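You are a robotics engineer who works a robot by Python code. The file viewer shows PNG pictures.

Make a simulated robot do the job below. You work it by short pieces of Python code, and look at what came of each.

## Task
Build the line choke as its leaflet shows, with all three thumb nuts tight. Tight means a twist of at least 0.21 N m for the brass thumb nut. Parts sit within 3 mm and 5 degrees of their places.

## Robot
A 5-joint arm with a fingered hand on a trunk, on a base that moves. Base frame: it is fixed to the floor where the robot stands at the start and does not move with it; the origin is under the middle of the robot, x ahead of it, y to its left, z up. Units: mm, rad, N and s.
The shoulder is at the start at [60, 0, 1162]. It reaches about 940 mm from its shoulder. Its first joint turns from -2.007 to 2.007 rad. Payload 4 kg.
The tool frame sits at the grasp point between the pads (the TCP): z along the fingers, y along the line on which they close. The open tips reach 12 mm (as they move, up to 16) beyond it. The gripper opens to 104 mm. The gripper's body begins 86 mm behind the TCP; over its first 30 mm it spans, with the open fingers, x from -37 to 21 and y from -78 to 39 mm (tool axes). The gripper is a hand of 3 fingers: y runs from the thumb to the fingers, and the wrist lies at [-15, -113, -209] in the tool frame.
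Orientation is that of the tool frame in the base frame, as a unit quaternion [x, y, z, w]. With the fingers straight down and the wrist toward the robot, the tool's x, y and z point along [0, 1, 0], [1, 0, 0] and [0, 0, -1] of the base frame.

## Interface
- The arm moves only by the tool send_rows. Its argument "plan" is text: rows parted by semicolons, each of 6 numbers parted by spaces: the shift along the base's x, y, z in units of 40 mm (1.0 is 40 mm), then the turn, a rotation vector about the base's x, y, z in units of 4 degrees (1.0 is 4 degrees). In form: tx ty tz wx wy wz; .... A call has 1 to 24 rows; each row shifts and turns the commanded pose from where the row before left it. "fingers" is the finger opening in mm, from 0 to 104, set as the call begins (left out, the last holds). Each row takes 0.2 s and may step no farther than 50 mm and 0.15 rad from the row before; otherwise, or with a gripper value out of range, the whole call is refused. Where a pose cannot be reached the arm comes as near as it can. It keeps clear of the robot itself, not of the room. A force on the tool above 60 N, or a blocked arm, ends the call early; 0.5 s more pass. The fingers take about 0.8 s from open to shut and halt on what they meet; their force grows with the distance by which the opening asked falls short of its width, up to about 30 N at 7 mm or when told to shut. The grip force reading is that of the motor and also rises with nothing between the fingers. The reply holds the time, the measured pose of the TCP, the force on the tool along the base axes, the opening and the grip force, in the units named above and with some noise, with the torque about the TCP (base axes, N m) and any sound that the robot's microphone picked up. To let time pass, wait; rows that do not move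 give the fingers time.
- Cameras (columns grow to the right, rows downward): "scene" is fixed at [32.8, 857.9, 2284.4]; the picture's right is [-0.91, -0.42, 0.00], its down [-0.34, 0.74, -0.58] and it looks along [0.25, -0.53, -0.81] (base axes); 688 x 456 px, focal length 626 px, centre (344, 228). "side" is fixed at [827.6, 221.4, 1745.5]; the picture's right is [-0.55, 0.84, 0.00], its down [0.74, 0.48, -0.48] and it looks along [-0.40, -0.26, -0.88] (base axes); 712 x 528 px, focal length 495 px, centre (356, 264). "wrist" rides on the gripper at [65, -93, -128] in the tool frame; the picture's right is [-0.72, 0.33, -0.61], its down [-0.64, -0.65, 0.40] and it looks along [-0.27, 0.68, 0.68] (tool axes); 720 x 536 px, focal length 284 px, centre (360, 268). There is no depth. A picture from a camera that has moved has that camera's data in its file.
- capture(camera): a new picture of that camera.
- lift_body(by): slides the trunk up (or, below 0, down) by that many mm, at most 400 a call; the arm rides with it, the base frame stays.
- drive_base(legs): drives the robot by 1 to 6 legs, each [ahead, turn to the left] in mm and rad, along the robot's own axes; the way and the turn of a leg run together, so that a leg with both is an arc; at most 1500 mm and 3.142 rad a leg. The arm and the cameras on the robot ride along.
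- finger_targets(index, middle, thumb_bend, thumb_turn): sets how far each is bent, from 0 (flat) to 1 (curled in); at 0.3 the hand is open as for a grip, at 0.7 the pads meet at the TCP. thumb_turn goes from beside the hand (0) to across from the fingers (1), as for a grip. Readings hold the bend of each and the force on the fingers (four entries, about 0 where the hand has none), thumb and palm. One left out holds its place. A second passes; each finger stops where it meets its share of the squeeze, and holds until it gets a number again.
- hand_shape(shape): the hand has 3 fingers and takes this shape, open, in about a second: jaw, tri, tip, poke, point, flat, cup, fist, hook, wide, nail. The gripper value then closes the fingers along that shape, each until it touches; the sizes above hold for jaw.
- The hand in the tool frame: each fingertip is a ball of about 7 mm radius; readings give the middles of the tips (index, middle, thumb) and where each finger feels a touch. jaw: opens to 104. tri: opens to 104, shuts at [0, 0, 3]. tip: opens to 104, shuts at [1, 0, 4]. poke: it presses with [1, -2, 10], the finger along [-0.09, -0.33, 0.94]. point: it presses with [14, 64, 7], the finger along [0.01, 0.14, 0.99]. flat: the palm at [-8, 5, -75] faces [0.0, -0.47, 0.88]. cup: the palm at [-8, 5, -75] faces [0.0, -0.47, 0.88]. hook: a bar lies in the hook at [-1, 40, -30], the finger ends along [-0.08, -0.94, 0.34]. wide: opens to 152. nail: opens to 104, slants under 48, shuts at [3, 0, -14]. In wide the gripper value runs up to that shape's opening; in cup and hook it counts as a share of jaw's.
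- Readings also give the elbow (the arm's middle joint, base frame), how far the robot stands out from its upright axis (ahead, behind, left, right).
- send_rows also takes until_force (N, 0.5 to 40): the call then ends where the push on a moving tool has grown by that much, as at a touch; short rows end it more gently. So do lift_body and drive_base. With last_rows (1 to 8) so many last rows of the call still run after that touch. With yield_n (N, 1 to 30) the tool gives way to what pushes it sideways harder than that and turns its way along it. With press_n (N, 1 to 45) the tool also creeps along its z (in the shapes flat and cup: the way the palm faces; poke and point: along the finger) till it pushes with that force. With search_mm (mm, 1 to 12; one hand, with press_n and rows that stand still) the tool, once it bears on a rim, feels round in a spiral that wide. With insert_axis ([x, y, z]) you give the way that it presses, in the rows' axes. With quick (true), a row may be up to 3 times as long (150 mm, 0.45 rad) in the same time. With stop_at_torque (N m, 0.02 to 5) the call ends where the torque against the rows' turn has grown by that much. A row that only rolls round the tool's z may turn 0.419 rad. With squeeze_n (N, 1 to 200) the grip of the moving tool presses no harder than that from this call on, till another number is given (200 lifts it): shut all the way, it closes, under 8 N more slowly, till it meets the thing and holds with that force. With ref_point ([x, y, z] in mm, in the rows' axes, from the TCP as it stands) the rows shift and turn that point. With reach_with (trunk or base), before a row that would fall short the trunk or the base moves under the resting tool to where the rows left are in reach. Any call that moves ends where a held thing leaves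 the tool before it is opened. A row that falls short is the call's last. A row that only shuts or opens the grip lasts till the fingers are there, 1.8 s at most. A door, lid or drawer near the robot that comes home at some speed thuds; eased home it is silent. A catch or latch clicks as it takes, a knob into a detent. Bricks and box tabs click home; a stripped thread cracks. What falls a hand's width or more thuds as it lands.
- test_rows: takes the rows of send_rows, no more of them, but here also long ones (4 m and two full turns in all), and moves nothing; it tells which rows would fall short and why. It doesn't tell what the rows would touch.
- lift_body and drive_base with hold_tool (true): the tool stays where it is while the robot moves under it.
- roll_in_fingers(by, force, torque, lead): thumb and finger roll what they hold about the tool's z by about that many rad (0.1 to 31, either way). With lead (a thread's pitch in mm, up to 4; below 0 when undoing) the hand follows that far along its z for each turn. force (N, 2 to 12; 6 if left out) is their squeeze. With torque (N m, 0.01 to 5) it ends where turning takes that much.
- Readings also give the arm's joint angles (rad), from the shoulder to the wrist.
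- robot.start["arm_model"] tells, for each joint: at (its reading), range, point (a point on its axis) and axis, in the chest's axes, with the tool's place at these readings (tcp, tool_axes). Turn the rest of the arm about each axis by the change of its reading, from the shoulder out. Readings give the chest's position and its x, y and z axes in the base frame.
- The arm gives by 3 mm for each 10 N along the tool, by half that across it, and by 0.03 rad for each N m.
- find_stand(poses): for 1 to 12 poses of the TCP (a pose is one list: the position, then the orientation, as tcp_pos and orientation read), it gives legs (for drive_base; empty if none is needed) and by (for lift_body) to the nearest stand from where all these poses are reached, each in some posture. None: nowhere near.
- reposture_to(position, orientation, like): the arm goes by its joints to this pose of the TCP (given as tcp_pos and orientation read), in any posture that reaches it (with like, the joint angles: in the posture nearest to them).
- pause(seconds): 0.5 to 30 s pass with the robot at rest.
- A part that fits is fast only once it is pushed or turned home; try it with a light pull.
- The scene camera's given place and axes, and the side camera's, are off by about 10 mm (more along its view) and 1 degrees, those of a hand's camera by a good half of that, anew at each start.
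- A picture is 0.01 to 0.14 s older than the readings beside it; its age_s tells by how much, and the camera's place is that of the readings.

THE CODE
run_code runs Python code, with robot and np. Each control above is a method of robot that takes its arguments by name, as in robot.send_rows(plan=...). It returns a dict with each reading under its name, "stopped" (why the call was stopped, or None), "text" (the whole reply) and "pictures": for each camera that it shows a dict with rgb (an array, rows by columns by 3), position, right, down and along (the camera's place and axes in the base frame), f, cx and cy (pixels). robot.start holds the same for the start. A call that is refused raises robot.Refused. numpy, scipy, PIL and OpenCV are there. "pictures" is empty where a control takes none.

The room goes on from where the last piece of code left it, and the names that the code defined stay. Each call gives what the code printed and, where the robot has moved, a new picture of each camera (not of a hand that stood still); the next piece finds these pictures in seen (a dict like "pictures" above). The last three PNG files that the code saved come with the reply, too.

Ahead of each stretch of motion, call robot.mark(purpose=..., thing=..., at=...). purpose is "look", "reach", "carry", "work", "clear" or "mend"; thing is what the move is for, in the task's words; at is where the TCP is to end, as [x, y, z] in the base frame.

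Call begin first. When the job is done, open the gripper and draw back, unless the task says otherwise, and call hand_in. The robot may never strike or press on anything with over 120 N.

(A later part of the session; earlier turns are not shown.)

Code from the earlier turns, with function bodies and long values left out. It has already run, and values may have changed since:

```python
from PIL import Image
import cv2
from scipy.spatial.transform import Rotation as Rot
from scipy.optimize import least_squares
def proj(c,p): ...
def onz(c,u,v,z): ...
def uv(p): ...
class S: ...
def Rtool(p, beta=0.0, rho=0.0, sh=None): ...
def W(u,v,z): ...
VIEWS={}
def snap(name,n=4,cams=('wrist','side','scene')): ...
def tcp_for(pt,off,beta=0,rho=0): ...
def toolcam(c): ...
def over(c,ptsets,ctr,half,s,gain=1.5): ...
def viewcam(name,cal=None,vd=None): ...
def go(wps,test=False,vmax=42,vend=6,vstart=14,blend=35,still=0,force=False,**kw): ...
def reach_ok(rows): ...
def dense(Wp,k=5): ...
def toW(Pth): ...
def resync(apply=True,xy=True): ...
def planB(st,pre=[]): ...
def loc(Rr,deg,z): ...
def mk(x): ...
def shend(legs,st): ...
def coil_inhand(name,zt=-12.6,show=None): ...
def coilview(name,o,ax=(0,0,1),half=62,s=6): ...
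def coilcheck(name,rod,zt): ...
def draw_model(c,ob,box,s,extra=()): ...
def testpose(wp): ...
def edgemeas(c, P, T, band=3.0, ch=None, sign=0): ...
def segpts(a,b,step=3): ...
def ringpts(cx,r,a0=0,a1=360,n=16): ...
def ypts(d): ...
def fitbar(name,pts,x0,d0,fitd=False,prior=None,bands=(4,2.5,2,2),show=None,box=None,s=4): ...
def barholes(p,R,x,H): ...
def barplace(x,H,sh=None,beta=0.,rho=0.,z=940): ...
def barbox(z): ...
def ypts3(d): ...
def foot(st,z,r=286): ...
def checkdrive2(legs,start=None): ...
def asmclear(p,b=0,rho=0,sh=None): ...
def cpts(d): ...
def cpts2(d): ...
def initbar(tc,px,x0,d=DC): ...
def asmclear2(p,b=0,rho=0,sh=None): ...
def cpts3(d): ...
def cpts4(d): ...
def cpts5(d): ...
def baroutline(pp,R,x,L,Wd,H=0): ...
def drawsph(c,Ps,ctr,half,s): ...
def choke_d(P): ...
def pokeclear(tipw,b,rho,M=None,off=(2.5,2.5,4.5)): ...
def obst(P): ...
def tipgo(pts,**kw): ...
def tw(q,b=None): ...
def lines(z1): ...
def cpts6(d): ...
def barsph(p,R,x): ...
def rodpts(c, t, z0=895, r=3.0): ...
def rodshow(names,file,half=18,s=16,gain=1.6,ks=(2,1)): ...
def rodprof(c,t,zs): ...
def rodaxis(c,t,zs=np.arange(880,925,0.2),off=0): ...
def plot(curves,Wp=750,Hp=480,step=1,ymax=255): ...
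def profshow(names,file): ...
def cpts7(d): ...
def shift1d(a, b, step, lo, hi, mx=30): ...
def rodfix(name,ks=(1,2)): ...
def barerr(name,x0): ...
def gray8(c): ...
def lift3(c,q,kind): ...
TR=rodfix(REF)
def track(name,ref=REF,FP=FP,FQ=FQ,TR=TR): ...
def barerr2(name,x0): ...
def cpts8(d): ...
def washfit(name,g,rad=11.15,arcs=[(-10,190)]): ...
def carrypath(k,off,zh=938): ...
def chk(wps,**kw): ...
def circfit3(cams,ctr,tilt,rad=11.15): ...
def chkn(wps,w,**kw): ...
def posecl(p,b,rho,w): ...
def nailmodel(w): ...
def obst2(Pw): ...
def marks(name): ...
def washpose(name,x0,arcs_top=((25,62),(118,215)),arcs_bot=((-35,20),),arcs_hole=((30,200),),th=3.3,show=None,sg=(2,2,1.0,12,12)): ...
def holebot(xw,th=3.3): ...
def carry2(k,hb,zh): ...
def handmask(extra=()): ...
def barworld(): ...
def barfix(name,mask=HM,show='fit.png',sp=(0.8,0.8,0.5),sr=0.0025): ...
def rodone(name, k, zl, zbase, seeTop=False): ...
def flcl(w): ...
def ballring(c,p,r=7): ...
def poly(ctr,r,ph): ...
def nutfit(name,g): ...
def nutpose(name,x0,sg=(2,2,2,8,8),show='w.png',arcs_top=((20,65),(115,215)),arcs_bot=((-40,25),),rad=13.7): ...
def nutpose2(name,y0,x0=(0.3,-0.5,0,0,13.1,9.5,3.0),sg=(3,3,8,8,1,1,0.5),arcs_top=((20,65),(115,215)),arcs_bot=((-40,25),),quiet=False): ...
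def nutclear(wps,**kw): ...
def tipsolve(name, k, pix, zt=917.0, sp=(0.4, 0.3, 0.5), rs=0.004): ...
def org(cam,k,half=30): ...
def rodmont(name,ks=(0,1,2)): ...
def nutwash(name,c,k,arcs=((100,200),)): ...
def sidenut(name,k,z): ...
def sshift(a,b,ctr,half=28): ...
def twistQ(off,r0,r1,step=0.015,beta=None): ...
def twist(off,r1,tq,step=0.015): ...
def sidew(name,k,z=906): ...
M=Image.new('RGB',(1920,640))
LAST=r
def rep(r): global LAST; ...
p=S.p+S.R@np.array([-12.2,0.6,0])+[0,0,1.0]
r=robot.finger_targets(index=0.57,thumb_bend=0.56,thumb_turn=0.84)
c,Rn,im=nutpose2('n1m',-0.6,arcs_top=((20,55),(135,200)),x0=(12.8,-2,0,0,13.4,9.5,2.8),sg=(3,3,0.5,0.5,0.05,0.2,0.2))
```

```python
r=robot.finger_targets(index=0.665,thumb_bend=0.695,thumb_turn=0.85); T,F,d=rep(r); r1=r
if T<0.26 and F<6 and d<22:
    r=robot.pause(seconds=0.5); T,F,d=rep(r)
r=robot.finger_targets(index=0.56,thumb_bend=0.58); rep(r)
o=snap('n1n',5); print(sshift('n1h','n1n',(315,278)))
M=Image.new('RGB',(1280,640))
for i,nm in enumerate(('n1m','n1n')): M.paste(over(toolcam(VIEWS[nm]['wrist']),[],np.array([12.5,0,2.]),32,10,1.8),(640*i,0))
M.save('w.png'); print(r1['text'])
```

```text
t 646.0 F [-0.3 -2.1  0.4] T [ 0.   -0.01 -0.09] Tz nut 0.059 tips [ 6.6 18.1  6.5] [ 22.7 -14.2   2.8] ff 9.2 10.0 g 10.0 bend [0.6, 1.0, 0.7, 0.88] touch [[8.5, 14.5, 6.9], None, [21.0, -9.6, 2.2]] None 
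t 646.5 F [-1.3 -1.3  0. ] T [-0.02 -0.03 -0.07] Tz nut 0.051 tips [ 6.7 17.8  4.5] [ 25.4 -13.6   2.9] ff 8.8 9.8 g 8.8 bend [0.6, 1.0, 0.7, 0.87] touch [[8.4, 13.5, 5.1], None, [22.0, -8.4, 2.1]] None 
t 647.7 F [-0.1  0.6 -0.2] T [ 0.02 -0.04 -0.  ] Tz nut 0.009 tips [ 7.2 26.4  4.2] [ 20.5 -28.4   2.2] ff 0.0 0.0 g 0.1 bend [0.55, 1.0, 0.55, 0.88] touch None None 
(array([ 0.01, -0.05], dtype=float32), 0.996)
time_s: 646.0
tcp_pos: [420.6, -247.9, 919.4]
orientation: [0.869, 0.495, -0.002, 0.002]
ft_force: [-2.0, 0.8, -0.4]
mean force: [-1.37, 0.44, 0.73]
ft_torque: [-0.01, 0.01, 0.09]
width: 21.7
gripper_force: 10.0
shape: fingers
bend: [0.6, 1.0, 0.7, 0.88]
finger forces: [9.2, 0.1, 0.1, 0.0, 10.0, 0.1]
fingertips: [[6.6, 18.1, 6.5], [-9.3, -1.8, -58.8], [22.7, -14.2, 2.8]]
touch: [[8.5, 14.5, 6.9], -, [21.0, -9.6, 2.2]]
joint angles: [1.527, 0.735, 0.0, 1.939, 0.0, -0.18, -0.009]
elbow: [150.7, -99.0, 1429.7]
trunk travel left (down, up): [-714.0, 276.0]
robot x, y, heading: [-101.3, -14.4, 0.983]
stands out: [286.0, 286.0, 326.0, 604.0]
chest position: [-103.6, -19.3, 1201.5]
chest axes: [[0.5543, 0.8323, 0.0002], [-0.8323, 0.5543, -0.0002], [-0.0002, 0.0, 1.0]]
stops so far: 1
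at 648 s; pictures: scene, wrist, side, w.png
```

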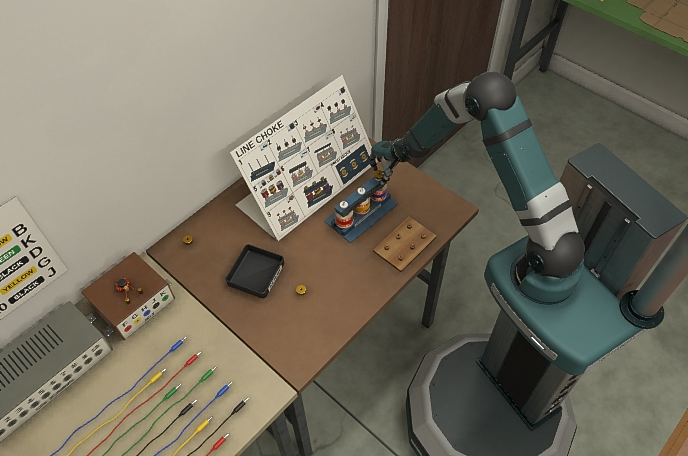

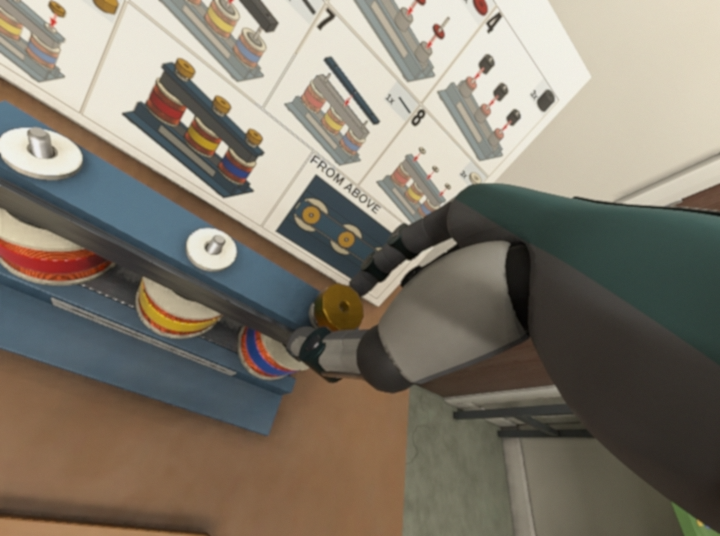

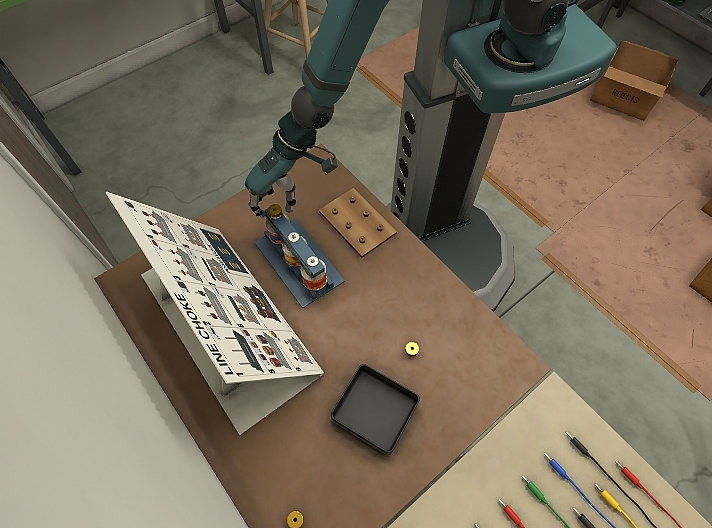

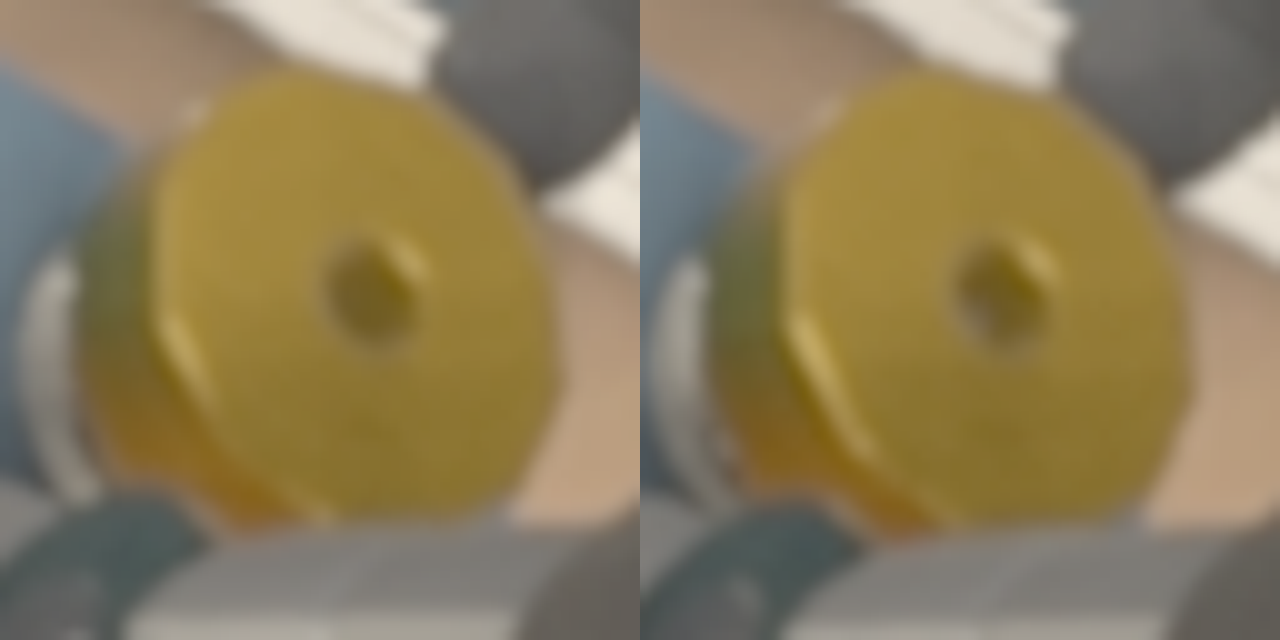

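```python
def nutphase(name,y0,x0,z0,arcs=((20,215),),ret=False):
    import io,contextlib
    with contextlib.redirect_stdout(io.StringIO()):
        c,Rn,im=nutpose2(name,y0,arcs_top=((20,55),(135,200)),x0=(x0,z0,0,0,13.4,9.5,2.8),sg=(3,3,0.1,0.1,0.05,0.2,0.2))
    tc=toolcam(VIEWS[name]['wrist']); Rr=viewcam(name)[2]
    a=np.radians(np.concatenate([np.arange(a0,a1,2.) for a0,a1 in arcs])); rs=np.arange(11.5,15.51,0.1); D=np.c_[np.cos(a),np.sin(a),0*a]
    I=np.asarray(tc['rgb'],np.float32); g=((I[...,0]+I[...,1])/2-I[...,2])/(I.mean(2)+15)
    q=proj(tc,c+rs[None,:,None]*D[:,None,:]).astype(np.float32); G=cv2.remap(I,q[...,0]-.5,q[...,1]-.5,cv2.INTER_CUBIC)
    A=G[:,:3].mean(1); B=G[:,-3:].mean(1); e=(A-B); f=((G-B[:,None])*e[:,None]).sum(2)/(e*e).sum(1)[:,None]
    re=rs[0]+0.1*np.clip(f,0,1).sum(1); w=np.clip(np.linalg.norm(e,axis=1)/30,0,1)
    best=[]
    for ph in np.arange(0,30,0.5):
        d=(np.degrees(a)-ph)%30-15; m=13.2/np.cos(np.radians(d)); m=m-13.35
        X=np.c_[np.ones_like(a),np.cos(a),np.sin(a),np.cos(2*a),np.sin(2*a),np.cos(3*a),np.sin(3*a)]; y=re-0.75*m; ww=w.copy()
        for it in range(3):
            co=np.linalg.lstsq(X*ww[:,None],y*ww,rcond=None)[0]; res=y-X@co; ww=w/np.sqrt(1+(res/0.15)**2)
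        best.append((np.sum(w*np.log1p((res/0.15)**2)),ph))
    cost,ph=min(best); yaw=np.degrees(np.arctan2(Rr[1,0],Rr[0,0]))
    print(name,'centre',c.round(1),'vertex in tool',ph,'clockwise angle mod 30: %.1f'%((ph-yaw)%30),'cost %.1f max %.1f'%(cost,max(best)[0]))
for nm,y0,x0,z0 in (('n1d',-0.3,1.6,5),('n1e',0,1.2,-2),('n1f',0,1,-1.4),('n1h',-2,-3.3,0),('n1i',0,0.2,-1.8),('n1j',0,0.7,-3.3),('n1k',0,0.4,-3.4),('n1l',0,0.7,-3.4),('n1m',1,12.4,-1.7),('n1n',1,12.4,-1.7)): nutphase(nm,y0,x0,z0)
```

```text
n1d centre [ 1.5 -0.3  5. ] vertex in tool 9.5 clockwise angle mod 30: 9.0 cost 112.0 max 146.5
n1e centre [ 1.2  0.  -1.9] vertex in tool 5.5 clockwise angle mod 30: 5.0 cost 77.4 max 146.4
n1f centre [ 1.3  0.  -1.4] vertex in tool 25.5 clockwise angle mod 30: 25.0 cost 83.1 max 108.9
n1h centre [-3.4 -2.   0.2] vertex in tool 1.5 clockwise angle mod 30: 1.1 cost 69.3 max 102.2
n1i centre [ 0.2  0.  -1.8] vertex in tool 17.0 clockwise angle mod 30: 16.8 cost 73.1 max 118.0
n1j centre [ 0.7  0.  -3.5] vertex in tool 17.5 clockwise angle mod 30: 17.4 cost 89.9 max 124.9
n1k centre [ 0.4  0.  -3.5] vertex in tool 17.5 clockwise angle mod 30: 17.3 cost 85.1 max 120.4
n1l centre [ 0.6  0.  -3.5] vertex in tool 22.5 clockwise angle mod 30: 22.3 cost 117.0 max 143.3
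n1m centre [12.3  1.  -1.8] vertex in tool 16.0 clockwise angle mod 30: 17.0 cost 63.5 max 102.8
n1n centre [12.5  1.  -1.1] vertex in tool 15.5 clockwise angle mod 30: 16.5 cost 57.2 max 98.0
at 648 s; pictures: none, as the robot has not moved
```

```python
NC=np.array([12.4,1.0,3.0])
def rho_rows(r1,n,off=None):
    Q=twistQ(NC if off is None else off,S.rho,r1,abs(r1-S.rho)/n); p,R=S.p.copy(),S.R.copy(); rows=[];poses=[]
    for q in Q:
        R2=Rtool(q[:3],q[3],q[4]); w=Rot.from_matrix(R2@R.T).as_rotvec(); rows.append(' '.join('%.4f'%x for x in np.r_[(q[:3]-p)/40,np.degrees(w)/4])); p,R=q[:3].copy(),R2; poses.append((p,R,q[3],q[4]))
    return rows,poses
def rho_go(r1,n,**kw):
    p0,R0,r0=S.p.copy(),S.R.copy(),S.rho; ctr=p0+R0@NC; rows,poses=rho_rows(r1,n)
    r=robot.send_rows(plan='; '.join(rows),**kw); ps=poses[-1]
    if r['stopped']:
        rh=r['joint angles'][6]+0.005; p=tcp_for(ctr,NC,0,rh); ps=(p,Rtool(p,0,rh),0.,rh)
    S.p,S.R,S.beta,S.rho=ps[0].copy(),ps[1],ps[2],ps[3]; return r
rows,poses=rho_rows(-0.3,3); print(reach_ok(rows))
robot.mark(purpose='work',thing='brass thumb nut',at=[float(v) for v in S.p])
r=rho_go(-0.3,3,squeeze_n=5); rep(r)
rows,poses=rho_rows(0.33,3); assert reach_ok(rows) is None
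r=robot.finger_targets(index=0.70,thumb_bend=0.725); rep(r)
r=rho_go(0.33,3,squeeze_n=200,quick=True,stop_at_torque=0.24); r1=r; rep(r)
r=robot.finger_targets(index=0.57,thumb_bend=0.59); rep(r)
print(r1['text']); resync()
o=snap('n1o',5); print(sshift('n1h','n1o',(315,278)))
```

```text
None
t 648.8 F [-0.1  0.4 -0.5] T [ 0.02 -0.04 -0.01] Tz nut 0.019 tips [ 7.2 26.4  4.2] [ 22.1 -27.2   1.6] ff 0.0 0.0 g 0.2 bend [0.55, 1.0, 0.57, 0.87] touch None None 
t 650.1 F [-1.4 -3.4 -1.4] T [ 0.    0.01 -0.04] Tz nut -0.004 tips [ 8.3 20.5  4.7] [ 20.5 -16.5   2.9] ff 0.5 3.0 g 2.2 bend [0.59, 1.0, 0.65, 0.88] touch [[8.8, 14.5, 4.9], None, [20.6, -10.9, 3.1]] None 
t 651.1 F [ 2.5  4.  -0.1] T [-0.08  0.02 -0.01] Tz nut 0.073 tips [ 7.  15.   7.2] [ 25.4 -17.3   1.7] ff 6.0 3.0 g 4.4 bend [0.6, 1.0, 0.66, 0.85] touch [[7.8, 10.8, 6.5], None, [20.4, -13.4, 1.2]] None 
t 652.2 F [-0.1  0.4 -0.2] T [-0.02 -0.01 -0.02] Tz nut 0.031 tips [ 6.6 25.5  4.1] [ 20.3 -24.4   2.3] ff 0.0 0.0 g 0.0 bend [0.56, 1.0, 0.6, 0.89] touch None None 
time_s: 651.1
tcp_pos: [420.9, -248.5, 917.0]
orientation: [0.927, 0.363, 0.086, -0.047]
ft_force: [4.5, -1.3, 0.5]
ft_torque: [-0.04, -0.07, -0.01]
width: 22.6
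gripper_force: 4.4
shape: fingers
bend: [0.6, 1.0, 0.66, 0.85]
finger forces: [6.0, 0.0, 0.1, 0.0, 3.0, 0.0]
fingertips: [[7.0, 15.0, 7.2], [-9.3, -1.8, -58.8], [25.4, -17.3, 1.7]]
touch: [[7.8, 10.8, 6.5], -, [20.4, -13.4, 1.2]]
joint angles: [1.546, 0.738, 0.0, 1.96, 0.0, -0.206, 0.328]
elbow: [149.6, -108.2, 1425.8]
joints allow a turn about the tool's z of: [0.0, 0.0]
trunk travel left (down, up): [-714.0, 276.0]
robot x, y, heading: [-101.3, -14.3, 0.983]
stands out: [286.0, 286.0, 326.0, 601.0]
chest position: [-102.9, -19.5, 1201.5]
chest axes: [[0.5542, 0.8324, 0.0], [-0.8324, 0.5542, 0.0004], [0.0004, -0.0003, 1.0]]
stops so far: 1
cmd offset [-0.14  0.27 -0.91]
(array([-0.02, -0.01], dtype=float32), 0.995)
at 652 s; pictures: scene, wrist, side
```

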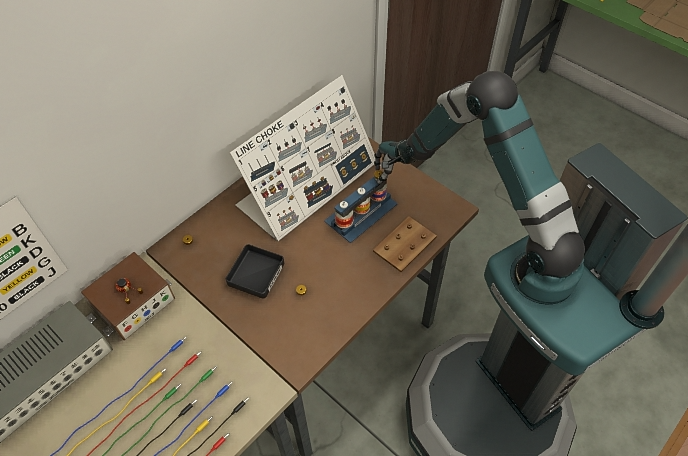

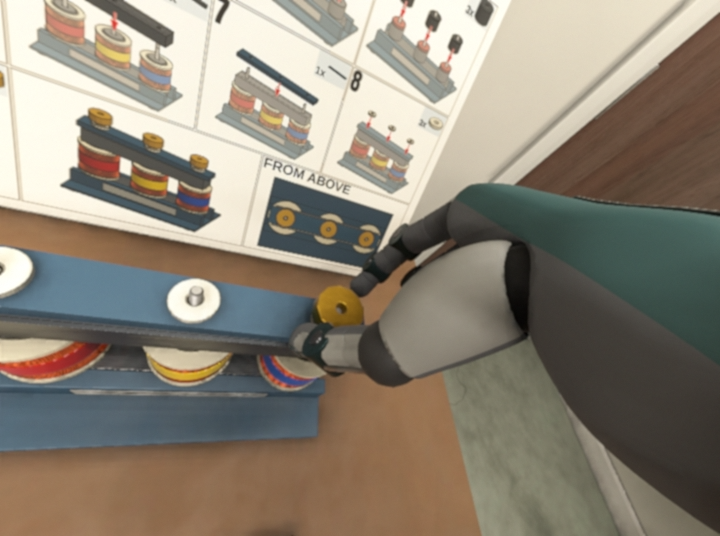

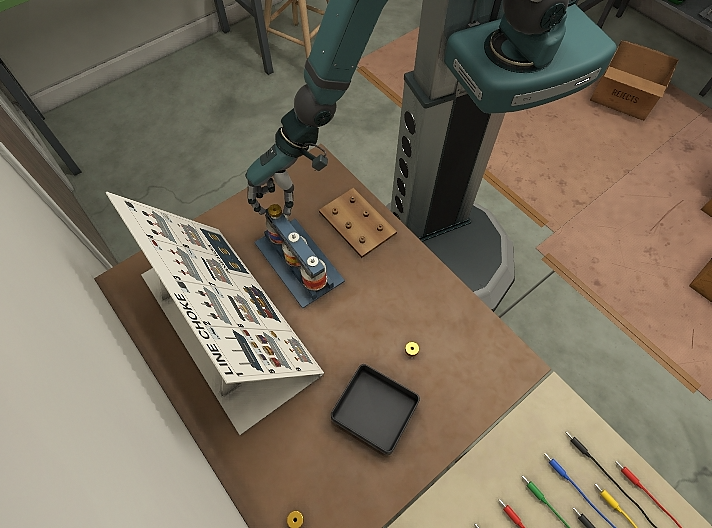

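```python
def nutw(name,k,zt=920.3,arcs=((20,215),),show=False):
    # nut on rod k, in the world frame: centre and phase of its 12 corners (clockwise from above)
    cam,pp,Rr=viewcam(name); ex=Rr[:,0]*[1,1,0]; ex/=np.linalg.norm(ex); ey=np.cross([0,0,-1.],ex); yaw=np.degrees(np.arctan2(ex[1],ex[0]))
    I=np.asarray(cam['rgb'],np.float32); c=np.r_[TR[k][:2],zt]
    # hole
    g=cv2.GaussianBlur(I[...,0]+I[...,1],(0,0),2.0); q=proj(cam,c).astype(int); P=g[q[1]-9:q[1]+9,q[0]-9:q[0]+9]; j=np.unravel_index(P.argmin(),P.shape); c=onz(cam,q[0]-9+j[1]+.5,q[1]-9+j[0]+.5,zt)
    a=np.radians(np.concatenate([np.arange(a0,a1,2.) for a0,a1 in arcs])); rs=np.arange(11.5,15.51,0.1); D=np.cos(a)[:,None]*ex+np.sin(a)[:,None]*ey
    for it0 in range(3):
        q=proj(cam,c+rs[None,:,None]*D[:,None,:]).astype(np.float32); G=cv2.remap(I,q[...,0]-.5,q[...,1]-.5,cv2.INTER_CUBIC)
        A=G[:,:3].mean(1); B=G[:,-3:].mean(1); e=(A-B); f=((G-B[:,None])*e[:,None]).sum(2)/(e*e).sum(1)[:,None]
        re=rs[0]+0.1*np.clip(f,0,1).sum(1); w=np.clip(np.linalg.norm(e,axis=1)/30,0,1)
        if it0<2:
            s=least_squares(lambda x:(re-13.35-x[0]*np.cos(a)-x[1]*np.sin(a))*w,[0,0],loss='cauchy',f_scale=0.25).x; c=c+s[0]*ex+s[1]*ey
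    best=[]
    for ph in np.arange(0,30,0.5):
        d=(np.degrees(a)-ph)%30-15; m=13.2/np.cos(np.radians(d))-13.35
        X=np.c_[np.ones_like(a),np.cos(a),np.sin(a),np.cos(2*a),np.sin(2*a),np.cos(3*a),np.sin(3*a)]; y=re-0.75*m; ww=w.copy()
        for it in range(3):
            co=np.linalg.lstsq(X*ww[:,None],y*ww,rcond=None)[0]; res=y-X@co; ww=w/np.sqrt(1+(res/0.15)**2)
        best.append((np.sum(w*np.log1p((res/0.15)**2)),ph))
    cost,ph=min(best); mid=Rr.T@(c-[0,0,4.8]-pp)
    print(name,'uv',uv(c).round(1),'rim middle in tool',mid.round(1),'angle mod 30: %.1f'%((ph-yaw)%30),'cost %.0f max %.0f'%(cost,max(best)[0]))
    av=np.radians(ph+30*np.arange(12)); Vx=c+13.67*(np.cos(av)[:,None]*ex+np.sin(av)[:,None]*ey)
    return mid,over(cam,[Vx,c[None]],c-[0,0,3],32,10,1.8)
M=Image.new('RGB',(1920,640))
for i,nm in enumerate(('n1i','n1n','n1o')): mid,im=nutw(nm,0); M.paste(im,(640*i,0))
M.save('w.png'); print(S.p,S.rho,viewcam('n1o')[1])
```

```text
n1i uv [-94.  480.  920.3] rim middle in tool [-0.4  0.8  3.7] angle mod 30: 16.8 cost 78 max 122
n1n uv [-94.6 481.7 920.3] rim middle in tool [11.9  2.1  4.3] angle mod 30: 17.5 cost 63 max 105
n1o uv [-93.7 480.7 920.3] rim middle in tool [12.1  0.5  4.3] angle mod 30: 14.9 cost 45 max 112
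[ 418.11 -245.63  916.72] 0.33 [ 418.13 -246.72  917.42]
at 652 s; pictures: w.png
```

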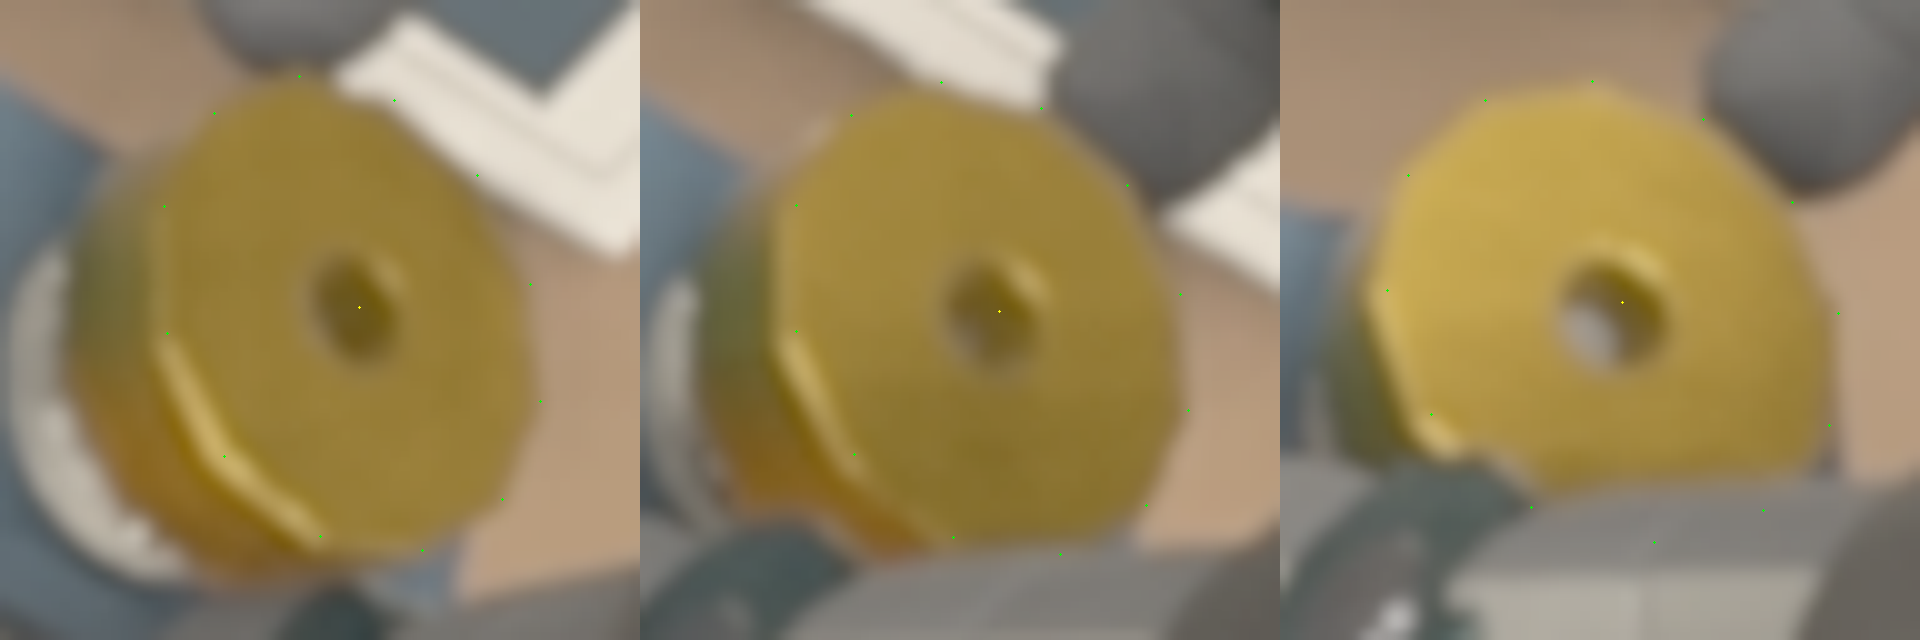

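```python
def rho_rows(r1,n,ctr,off0,off1):
    p,R=S.p.copy(),S.R.copy(); rows=[];poses=[]
    for i in range(1,n+1):
        rh=S.rho+(r1-S.rho)*i/n; off=off0+(off1-off0)*i/n; q=tcp_for(ctr,off,0,rh)
        R2=Rtool(q,0,rh); w=Rot.from_matrix(R2@R.T).as_rotvec(); rows.append(' '.join('%.4f'%x for x in np.r_[(q-p)/40,np.degrees(w)/4])); p,R=q.copy(),R2; poses.append((p,R,0.,rh))
    return rows,poses
def rho_go(r1,n,off1=None,test=False,**kw):
    global NC
    off1=NC if off1 is None else np.array(off1,float); ctr=S.p+S.R@NC; rows,poses=rho_rows(r1,n,ctr,NC,off1)
    if test: return reach_ok(rows)
    r=robot.send_rows(plan='; '.join(rows),**kw); ps=poses[-1]; NC=off1
    if r['stopped']:
        rh=r['joint angles'][6]+0.005; p=tcp_for(ctr,NC,0,rh); ps=(p,Rtool(p,0,rh),0.,rh)
    S.p,S.R,S.beta,S.rho=ps[0].copy(),ps[1],ps[2],ps[3]; return r
NC=np.array([12.2,0.8,4.0])
assert rho_go(-0.4,5,[15.0,0.3,3.5],test=True) is None
robot.mark(purpose='work',thing='brass thumb nut',at=[float(v) for v in S.p])
r=rho_go(-0.4,6,[15.0,0.3,3.5]); rep(r)
assert rho_go(0.42,6,test=True) is None
o=snap('n1p',4); mid,im1=nutw('n1p',0)
r=robot.finger_targets(index=0.72,thumb_bend=0.725,thumb_turn=0.835); rep(r)
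r=rho_go(0.42,3,quick=True,stop_at_torque=0.24); r1=r; rep(r)
r=robot.finger_targets(index=0.57,thumb_bend=0.59); rep(r)
print(r1['text']); resync()
o=snap('n1q',5); print(sshift('n1h','n1q',(315,278))); mid,im2=nutw('n1q',0)
M=Image.new('RGB',(1280,640)); M.paste(im1,(0,0)); M.paste(im2,(640,0)); M.save('w.png')
```

```text
t 653.8 F [-0.7  0.5  0.8] T [ 0.    0.01 -0.03] Tz nut 0.039 tips [ 6.6 25.5  4.1] [ 20.1 -24.    3.3] ff 0.0 0.0 g 0.0 bend [0.56, 1.0, 0.6, 0.89] touch None None 
n1p uv [-93.4 480.8 920.3] rim middle in tool [15.9  0.8  2.7] angle mod 30: 17.5 cost 41 max 86
t 655.0 F [-2.1 -7.7 -0.5] T [ 0.02  0.01 -0.23] Tz nut 0.120 tips [ 7.  17.3  4.4] [ 22.6 -14.6   4. ] ff 13.8 20.1 g 16.9 bend [0.6, 1.0, 0.7, 0.9] touch [[8.0, 14.4, 4.8], None, [21.4, -9.9, 3.6]] None 
t 656.0 F [11.1  2.2  0.5] T [-0.07 -0.05 -0.04] Tz nut -0.025 tips [ 7.6 15.7  4.8] [28.3  2.6 -2.3] ff 9.7 12.8 g 11.3 bend [0.62, 1.0, 0.71, 0.87] touch [[7.9, 10.9, 4.7], None, [23.3, -3.9, 1.9]] None 
t 657.2 F [ 0.4 -0.1  0.8] T [-0.01  0.   -0.02] Tz nut 0.021 tips [ 5.7 25.3  4. ] [ 23. -24.   2.] ff 0.1 0.0 g 0.0 bend [0.56, 1.0, 0.6, 0.86] touch None None 
time_s: 656.0
tcp_pos: [421.3, -246.2, 914.0]
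orientation: [0.937, 0.327, 0.11, -0.058]
ft_force: [9.9, 5.0, 2.1]
ft_torque: [-0.09, -0.01, 0.02]
width: 10.3
gripper_force: 11.3
shape: fingers
bend: [0.62, 1.0, 0.71, 0.87]
finger forces: [9.7, 0.0, 0.0, 0.1, 12.8, 0.1]
fingertips: [[7.6, 15.7, 4.8], [-9.3, -1.8, -58.8], [28.3, 2.6, -2.3]]
touch: [[7.9, 10.9, 4.7], -, [23.3, -3.9, 1.9]]
joint angles: [1.55, 0.745, 0.0, 1.967, 0.0, -0.222, 0.417]
elbow: [148.5, -105.5, 1425.3]
joints allow a turn about the tool's z of: [0.0, 0.0]
trunk travel left (down, up): [-714.0, 276.0]
robot x, y, heading: [-101.2, -14.2, 0.985]
stands out: [286.0, 286.0, 326.0, 603.0]
chest position: [-100.8, -18.6, 1201.2]
chest axes: [[0.5534, 0.8329, -0.0011], [-0.8329, 0.5534, 0.0004], [0.001, 0.0007, 1.0]]
stops so far: 1
cmd offset [ 0.5  -0.    0.26]
(array([-0.01, -0.02], dtype=float32), 0.994)
n1q uv [-93.9 480.6 920.3] rim middle in tool [14.   0.7  2.4] angle mod 30: 15.2 cost 55 max 98
at 657 s; pictures: scene, wrist, side, w.png
```

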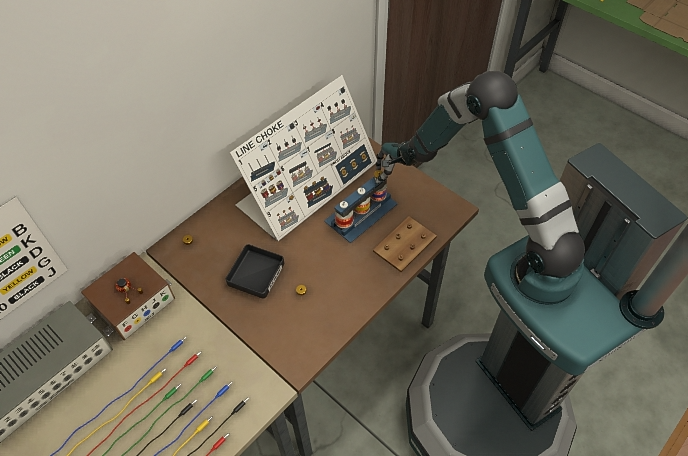

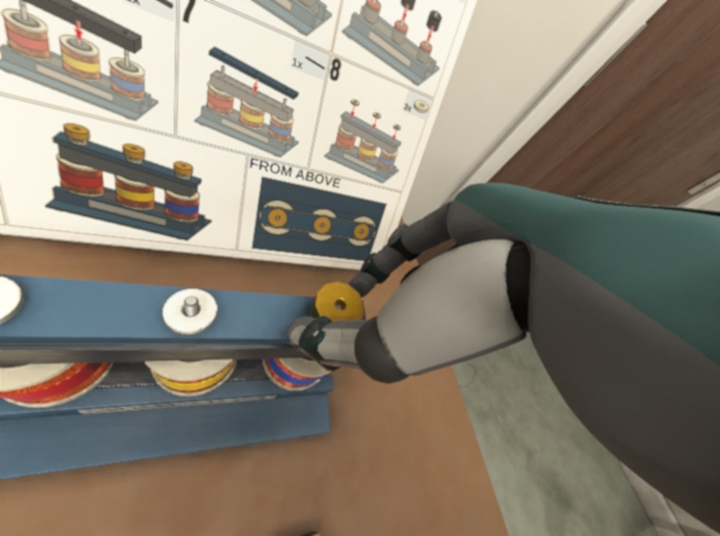

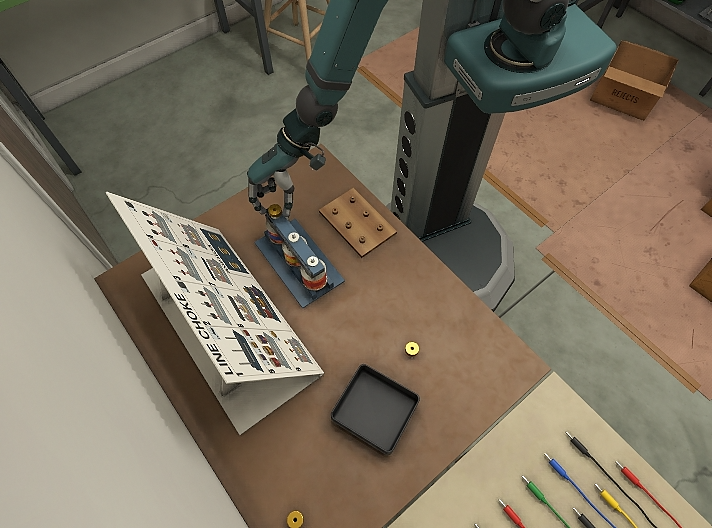

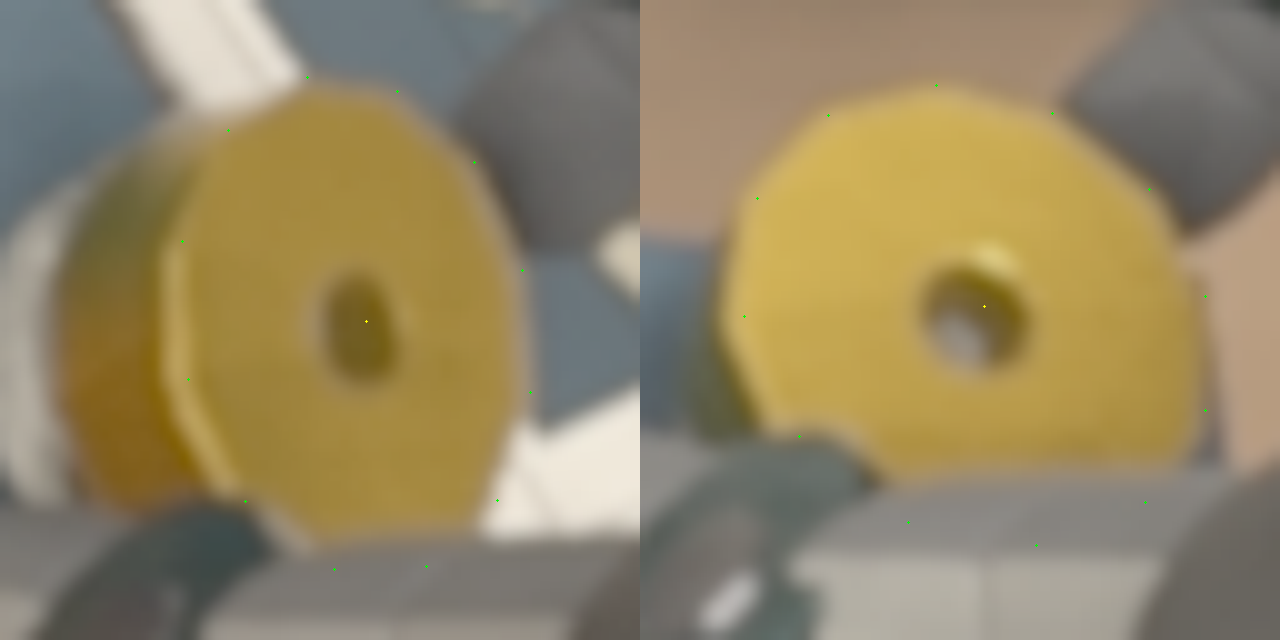

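```python
NC=np.array([14.3,0.7,2.6])
assert rho_go(-0.08,4,[20.8,0.0,2.8],test=True) is None
robot.mark(purpose='work',thing='brass thumb nut',at=[float(v) for v in S.p])
r=rho_go(-0.08,5,[20.8,0.0,2.8]); rep(r)
r=robot.finger_targets(index=0.59,thumb_bend=0.62,thumb_turn=0.78); rep(r)
o=snap('n1r',4); mid,im1=nutw('n1r',0); im1.save('w.png')
```

```text
t 658.6 F [ 1.3  0.1 -0.5] T [ 0.02 -0.03  0.03] Tz nut -0.029 tips [ 5.7 25.3  4. ] [ 22.9 -24.    1.8] ff 0.1 0.1 g 0.1 bend [0.56, 1.0, 0.59, 0.88] touch None None 
t 659.8 F [ 0.  -0.6  0. ] T [ 0.01  0.   -0.  ] Tz nut -0.010 tips [ 5.3 21.1  3.4] [ 32.2 -19.3  -0.9] ff 0.0 0.2 g 0.0 bend [0.59, 1.0, 0.62, 0.79] touch None None 
n1r uv [-88.2 476.2 920.3] rim middle in tool [25.8 -5.3  3.4] angle mod 30: 23.1 cost 70 max 85
at 660 s; pictures: scene, wrist, side, w.png
```

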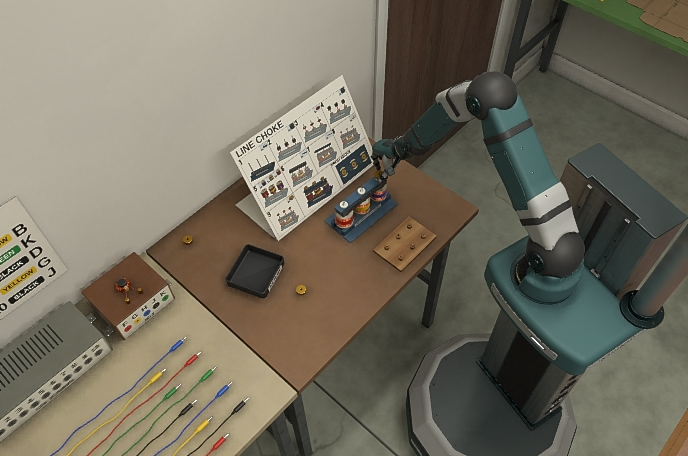

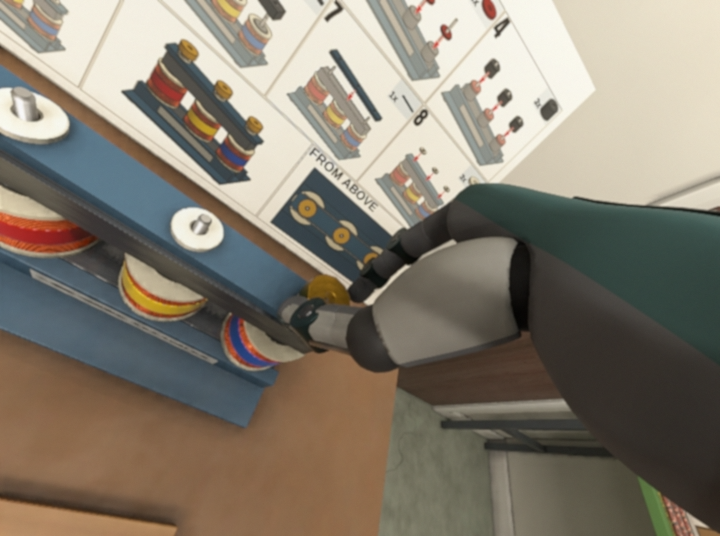

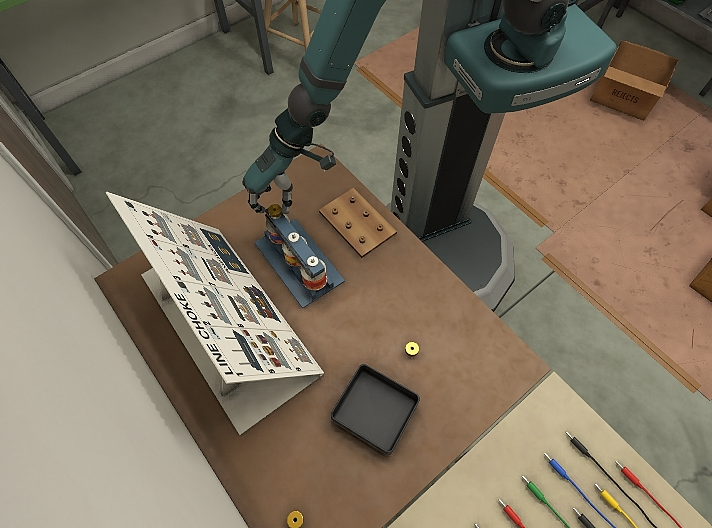

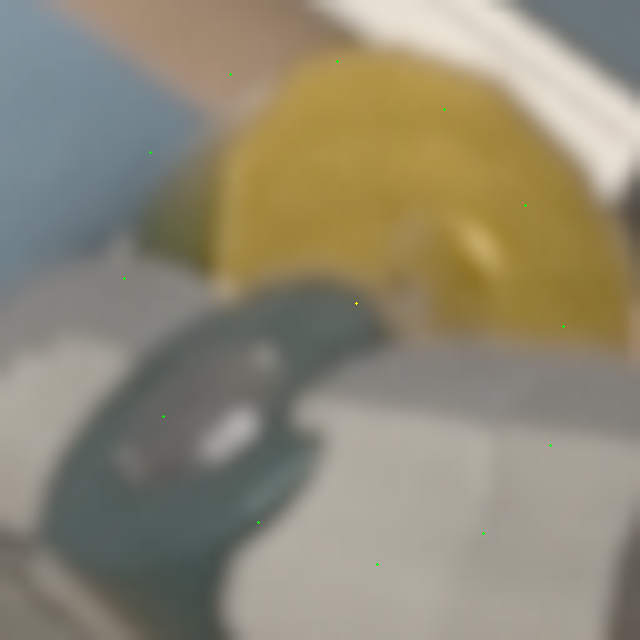

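```python
cam,pp,Rr=viewcam('n1r'); print(Rr.T@(W(-93.8,480.7,915.5)-pp))
r=rho_go(-0.08,1,[17.5,0.0,1.7]); rep(r)
def Tn(r,c):
    R=Rot.from_quat(r['orientation']).as_matrix(); F=R.T@np.array(r['ft_force']); T=R.T@np.array(r['ft_torque']); return float(-(R@(T-np.cross(np.array(c)/1000,F)))@[0,0,-1])
r=robot.finger_targets(index=0.72,thumb_bend=0.745,thumb_turn=0.805); r1=r; rep(r); print('about nut %.3f'%Tn(r,NC))
r=robot.finger_targets(index=0.57,thumb_bend=0.56); rep(r)
o=snap('n1s',5); print(sshift('n1h','n1s',(315,278))); mid,im2=nutw('n1s',0); im2.save('w.png'); print(r1['text'])
```

```text
[21.11  0.12  3.63]
t 660.4 F [-0.3  0.7 -0.8] T [-0.01  0.02  0.02] Tz nut -0.008 tips [ 5.3 21.1  3.4] [ 29.3 -21.2   0.7] ff 0.0 0.0 g 0.0 bend [0.59, 1.0, 0.62, 0.82] touch None None 
t 661.5 F [-0.2 -5.8 -0.7] T [ 0.02  0.02 -0.2 ] Tz nut 0.100 tips [ 6.  15.4  5.5] [ 29.2 -13.2   1.3] ff 13.1 17.5 g 15.7 bend [0.62, 1.0, 0.71, 0.86] touch [[8.3, 12.6, 4.8], None, [26.1, -9.0, 2.1]] None 
about nut 0.100
t 662.6 F [ 0.2 -0.3  0.6] T [-0.01  0.02  0.  ] Tz nut -0.006 tips [ 6.2 25.5  3.9] [ 27.6 -29.    0.5] ff 0.0 0.0 g 0.1 bend [0.55, 1.0, 0.55, 0.83] touch None None 
(array([ 0.03, -0.04], dtype=float32), 0.995)
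n1s uv [-93.9 481.  920.3] rim middle in tool [17.8  0.3  2.3] angle mod 30: 14.7 cost 78 max 108
time_s: 661.5
tcp_pos: [419.0, -251.1, 917.2]
orientation: [0.854, 0.519, -0.025, 0.011]
ft_force: [-5.2, 2.5, 0.8]
mean force: [-3.37, 2.31, 1.01]
ft_torque: [0.03, 0.02, 0.2]
width: 21.2
gripper_force: 15.7
shape: fingers
bend: [0.62, 1.0, 0.71, 0.86]
finger forces: [13.1, 0.0, 0.0, 0.0, 17.5, 0.0]
fingertips: [[6.0, 15.4, 5.5], [-9.3, -1.8, -58.8], [29.2, -13.2, 1.3]]
touch: [[8.3, 12.6, 4.8], -, [26.1, -9.0, 2.1]]
joint angles: [1.529, 0.74, 0.0, 1.927, 0.0, -0.164, -0.087]
elbow: [152.7, -102.3, 1430.8]
trunk travel left (down, up): [-714.0, 276.0]
robot x, y, heading: [-101.3, -14.4, 0.983]
stands out: [286.0, 286.0, 326.0, 606.0]
chest position: [-102.0, -18.1, 1201.1]
chest axes: [[0.5543, 0.8323, 0.0001], [-0.8323, 0.5543, -0.0006], [-0.0005, 0.0002, 1.0]]
stops so far: 1
at 663 s; pictures: scene, wrist, side, w.png
```

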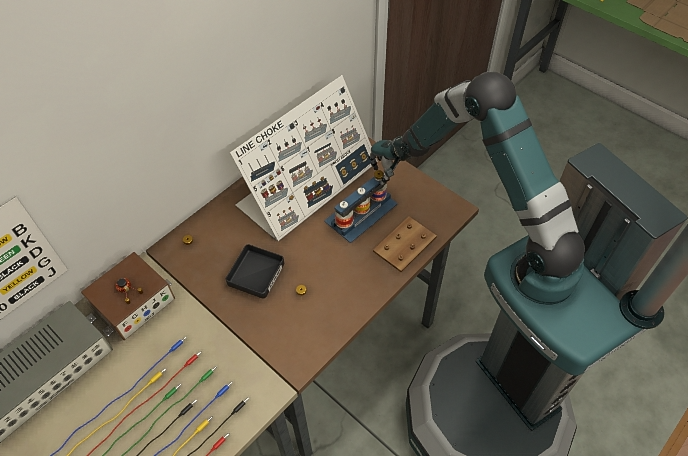

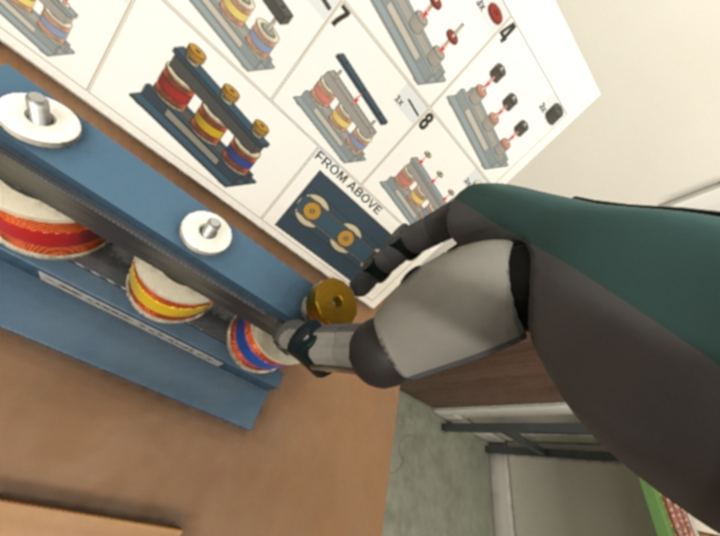

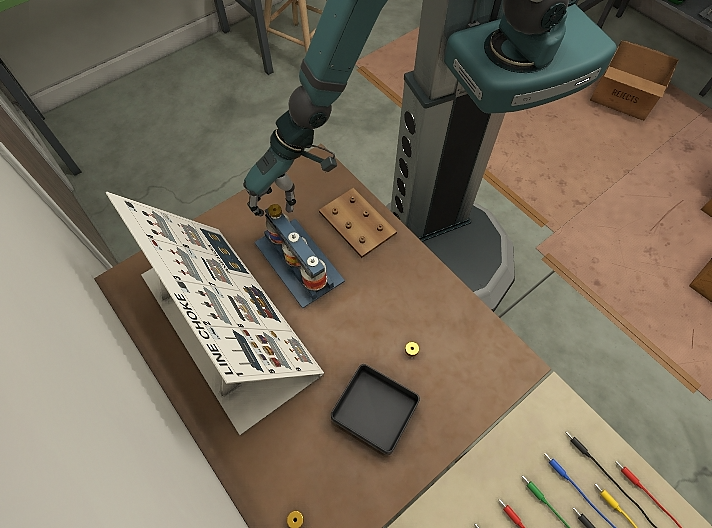

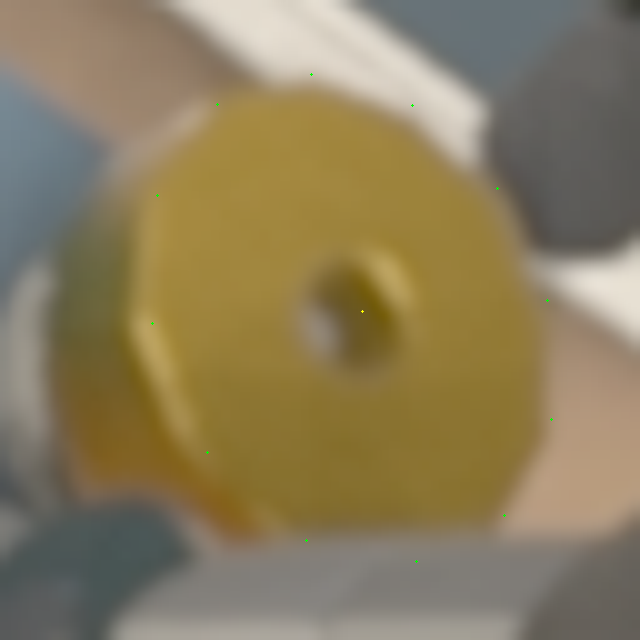

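```python
robot.mark(purpose='work',thing='brass thumb nut',at=[float(v) for v in np.r_[TR[0][:2],919]])
r=robot.hand_shape(shape='jaw'); rep(r)
NC=np.array([17.8,0.2,2.2])
assert rho_go(-0.38,4,[-2.6,0.5,3.4],test=True) is None
r=rho_go(-0.38,5,[-2.6,0.5,3.4],fingers=42); rep(r); print(r['fingertips'])
o=snap('n1t',5); print(sshift('n1h','n1t',(315,278))); mid,im2=nutw('n1t',0); im2.save('w.png')
```

```text
t 663.5 F [ 0.2  0.4 -0.4] T [-0.03  0.01  0.  ] Tz nut 0.000 tips [ 6.1 57.5  3.2] [  1.7 -57.9   1.6] ff 0.0 0.1 g 0.1 bend [0.32, 0.37, 0.34, 0.97] touch None None 
t 665.2 F [-0.8  0.3 -0.4] T [-0.01  0.03 -0.02] Tz nut 0.020 tips [ 5.9 25.5  3. ] [ -0.6 -27.1   1.3] ff 0.1 0.1 g 0.0 bend [0.57, 0.54, 0.54, 1.0] touch None None 
[[5.9, 25.5, 3.0], [-10.4, 27.9, 3.4], [-0.6, -27.1, 1.3]]
(array([-0.02, -0.03], dtype=float32), 0.994)
n1t uv [-93.5 481.3 920.3] rim middle in tool [-1.5  1.7  3. ] angle mod 30: 15.5 cost 60 max 100
at 665 s; pictures: scene, wrist, side, w.png
```

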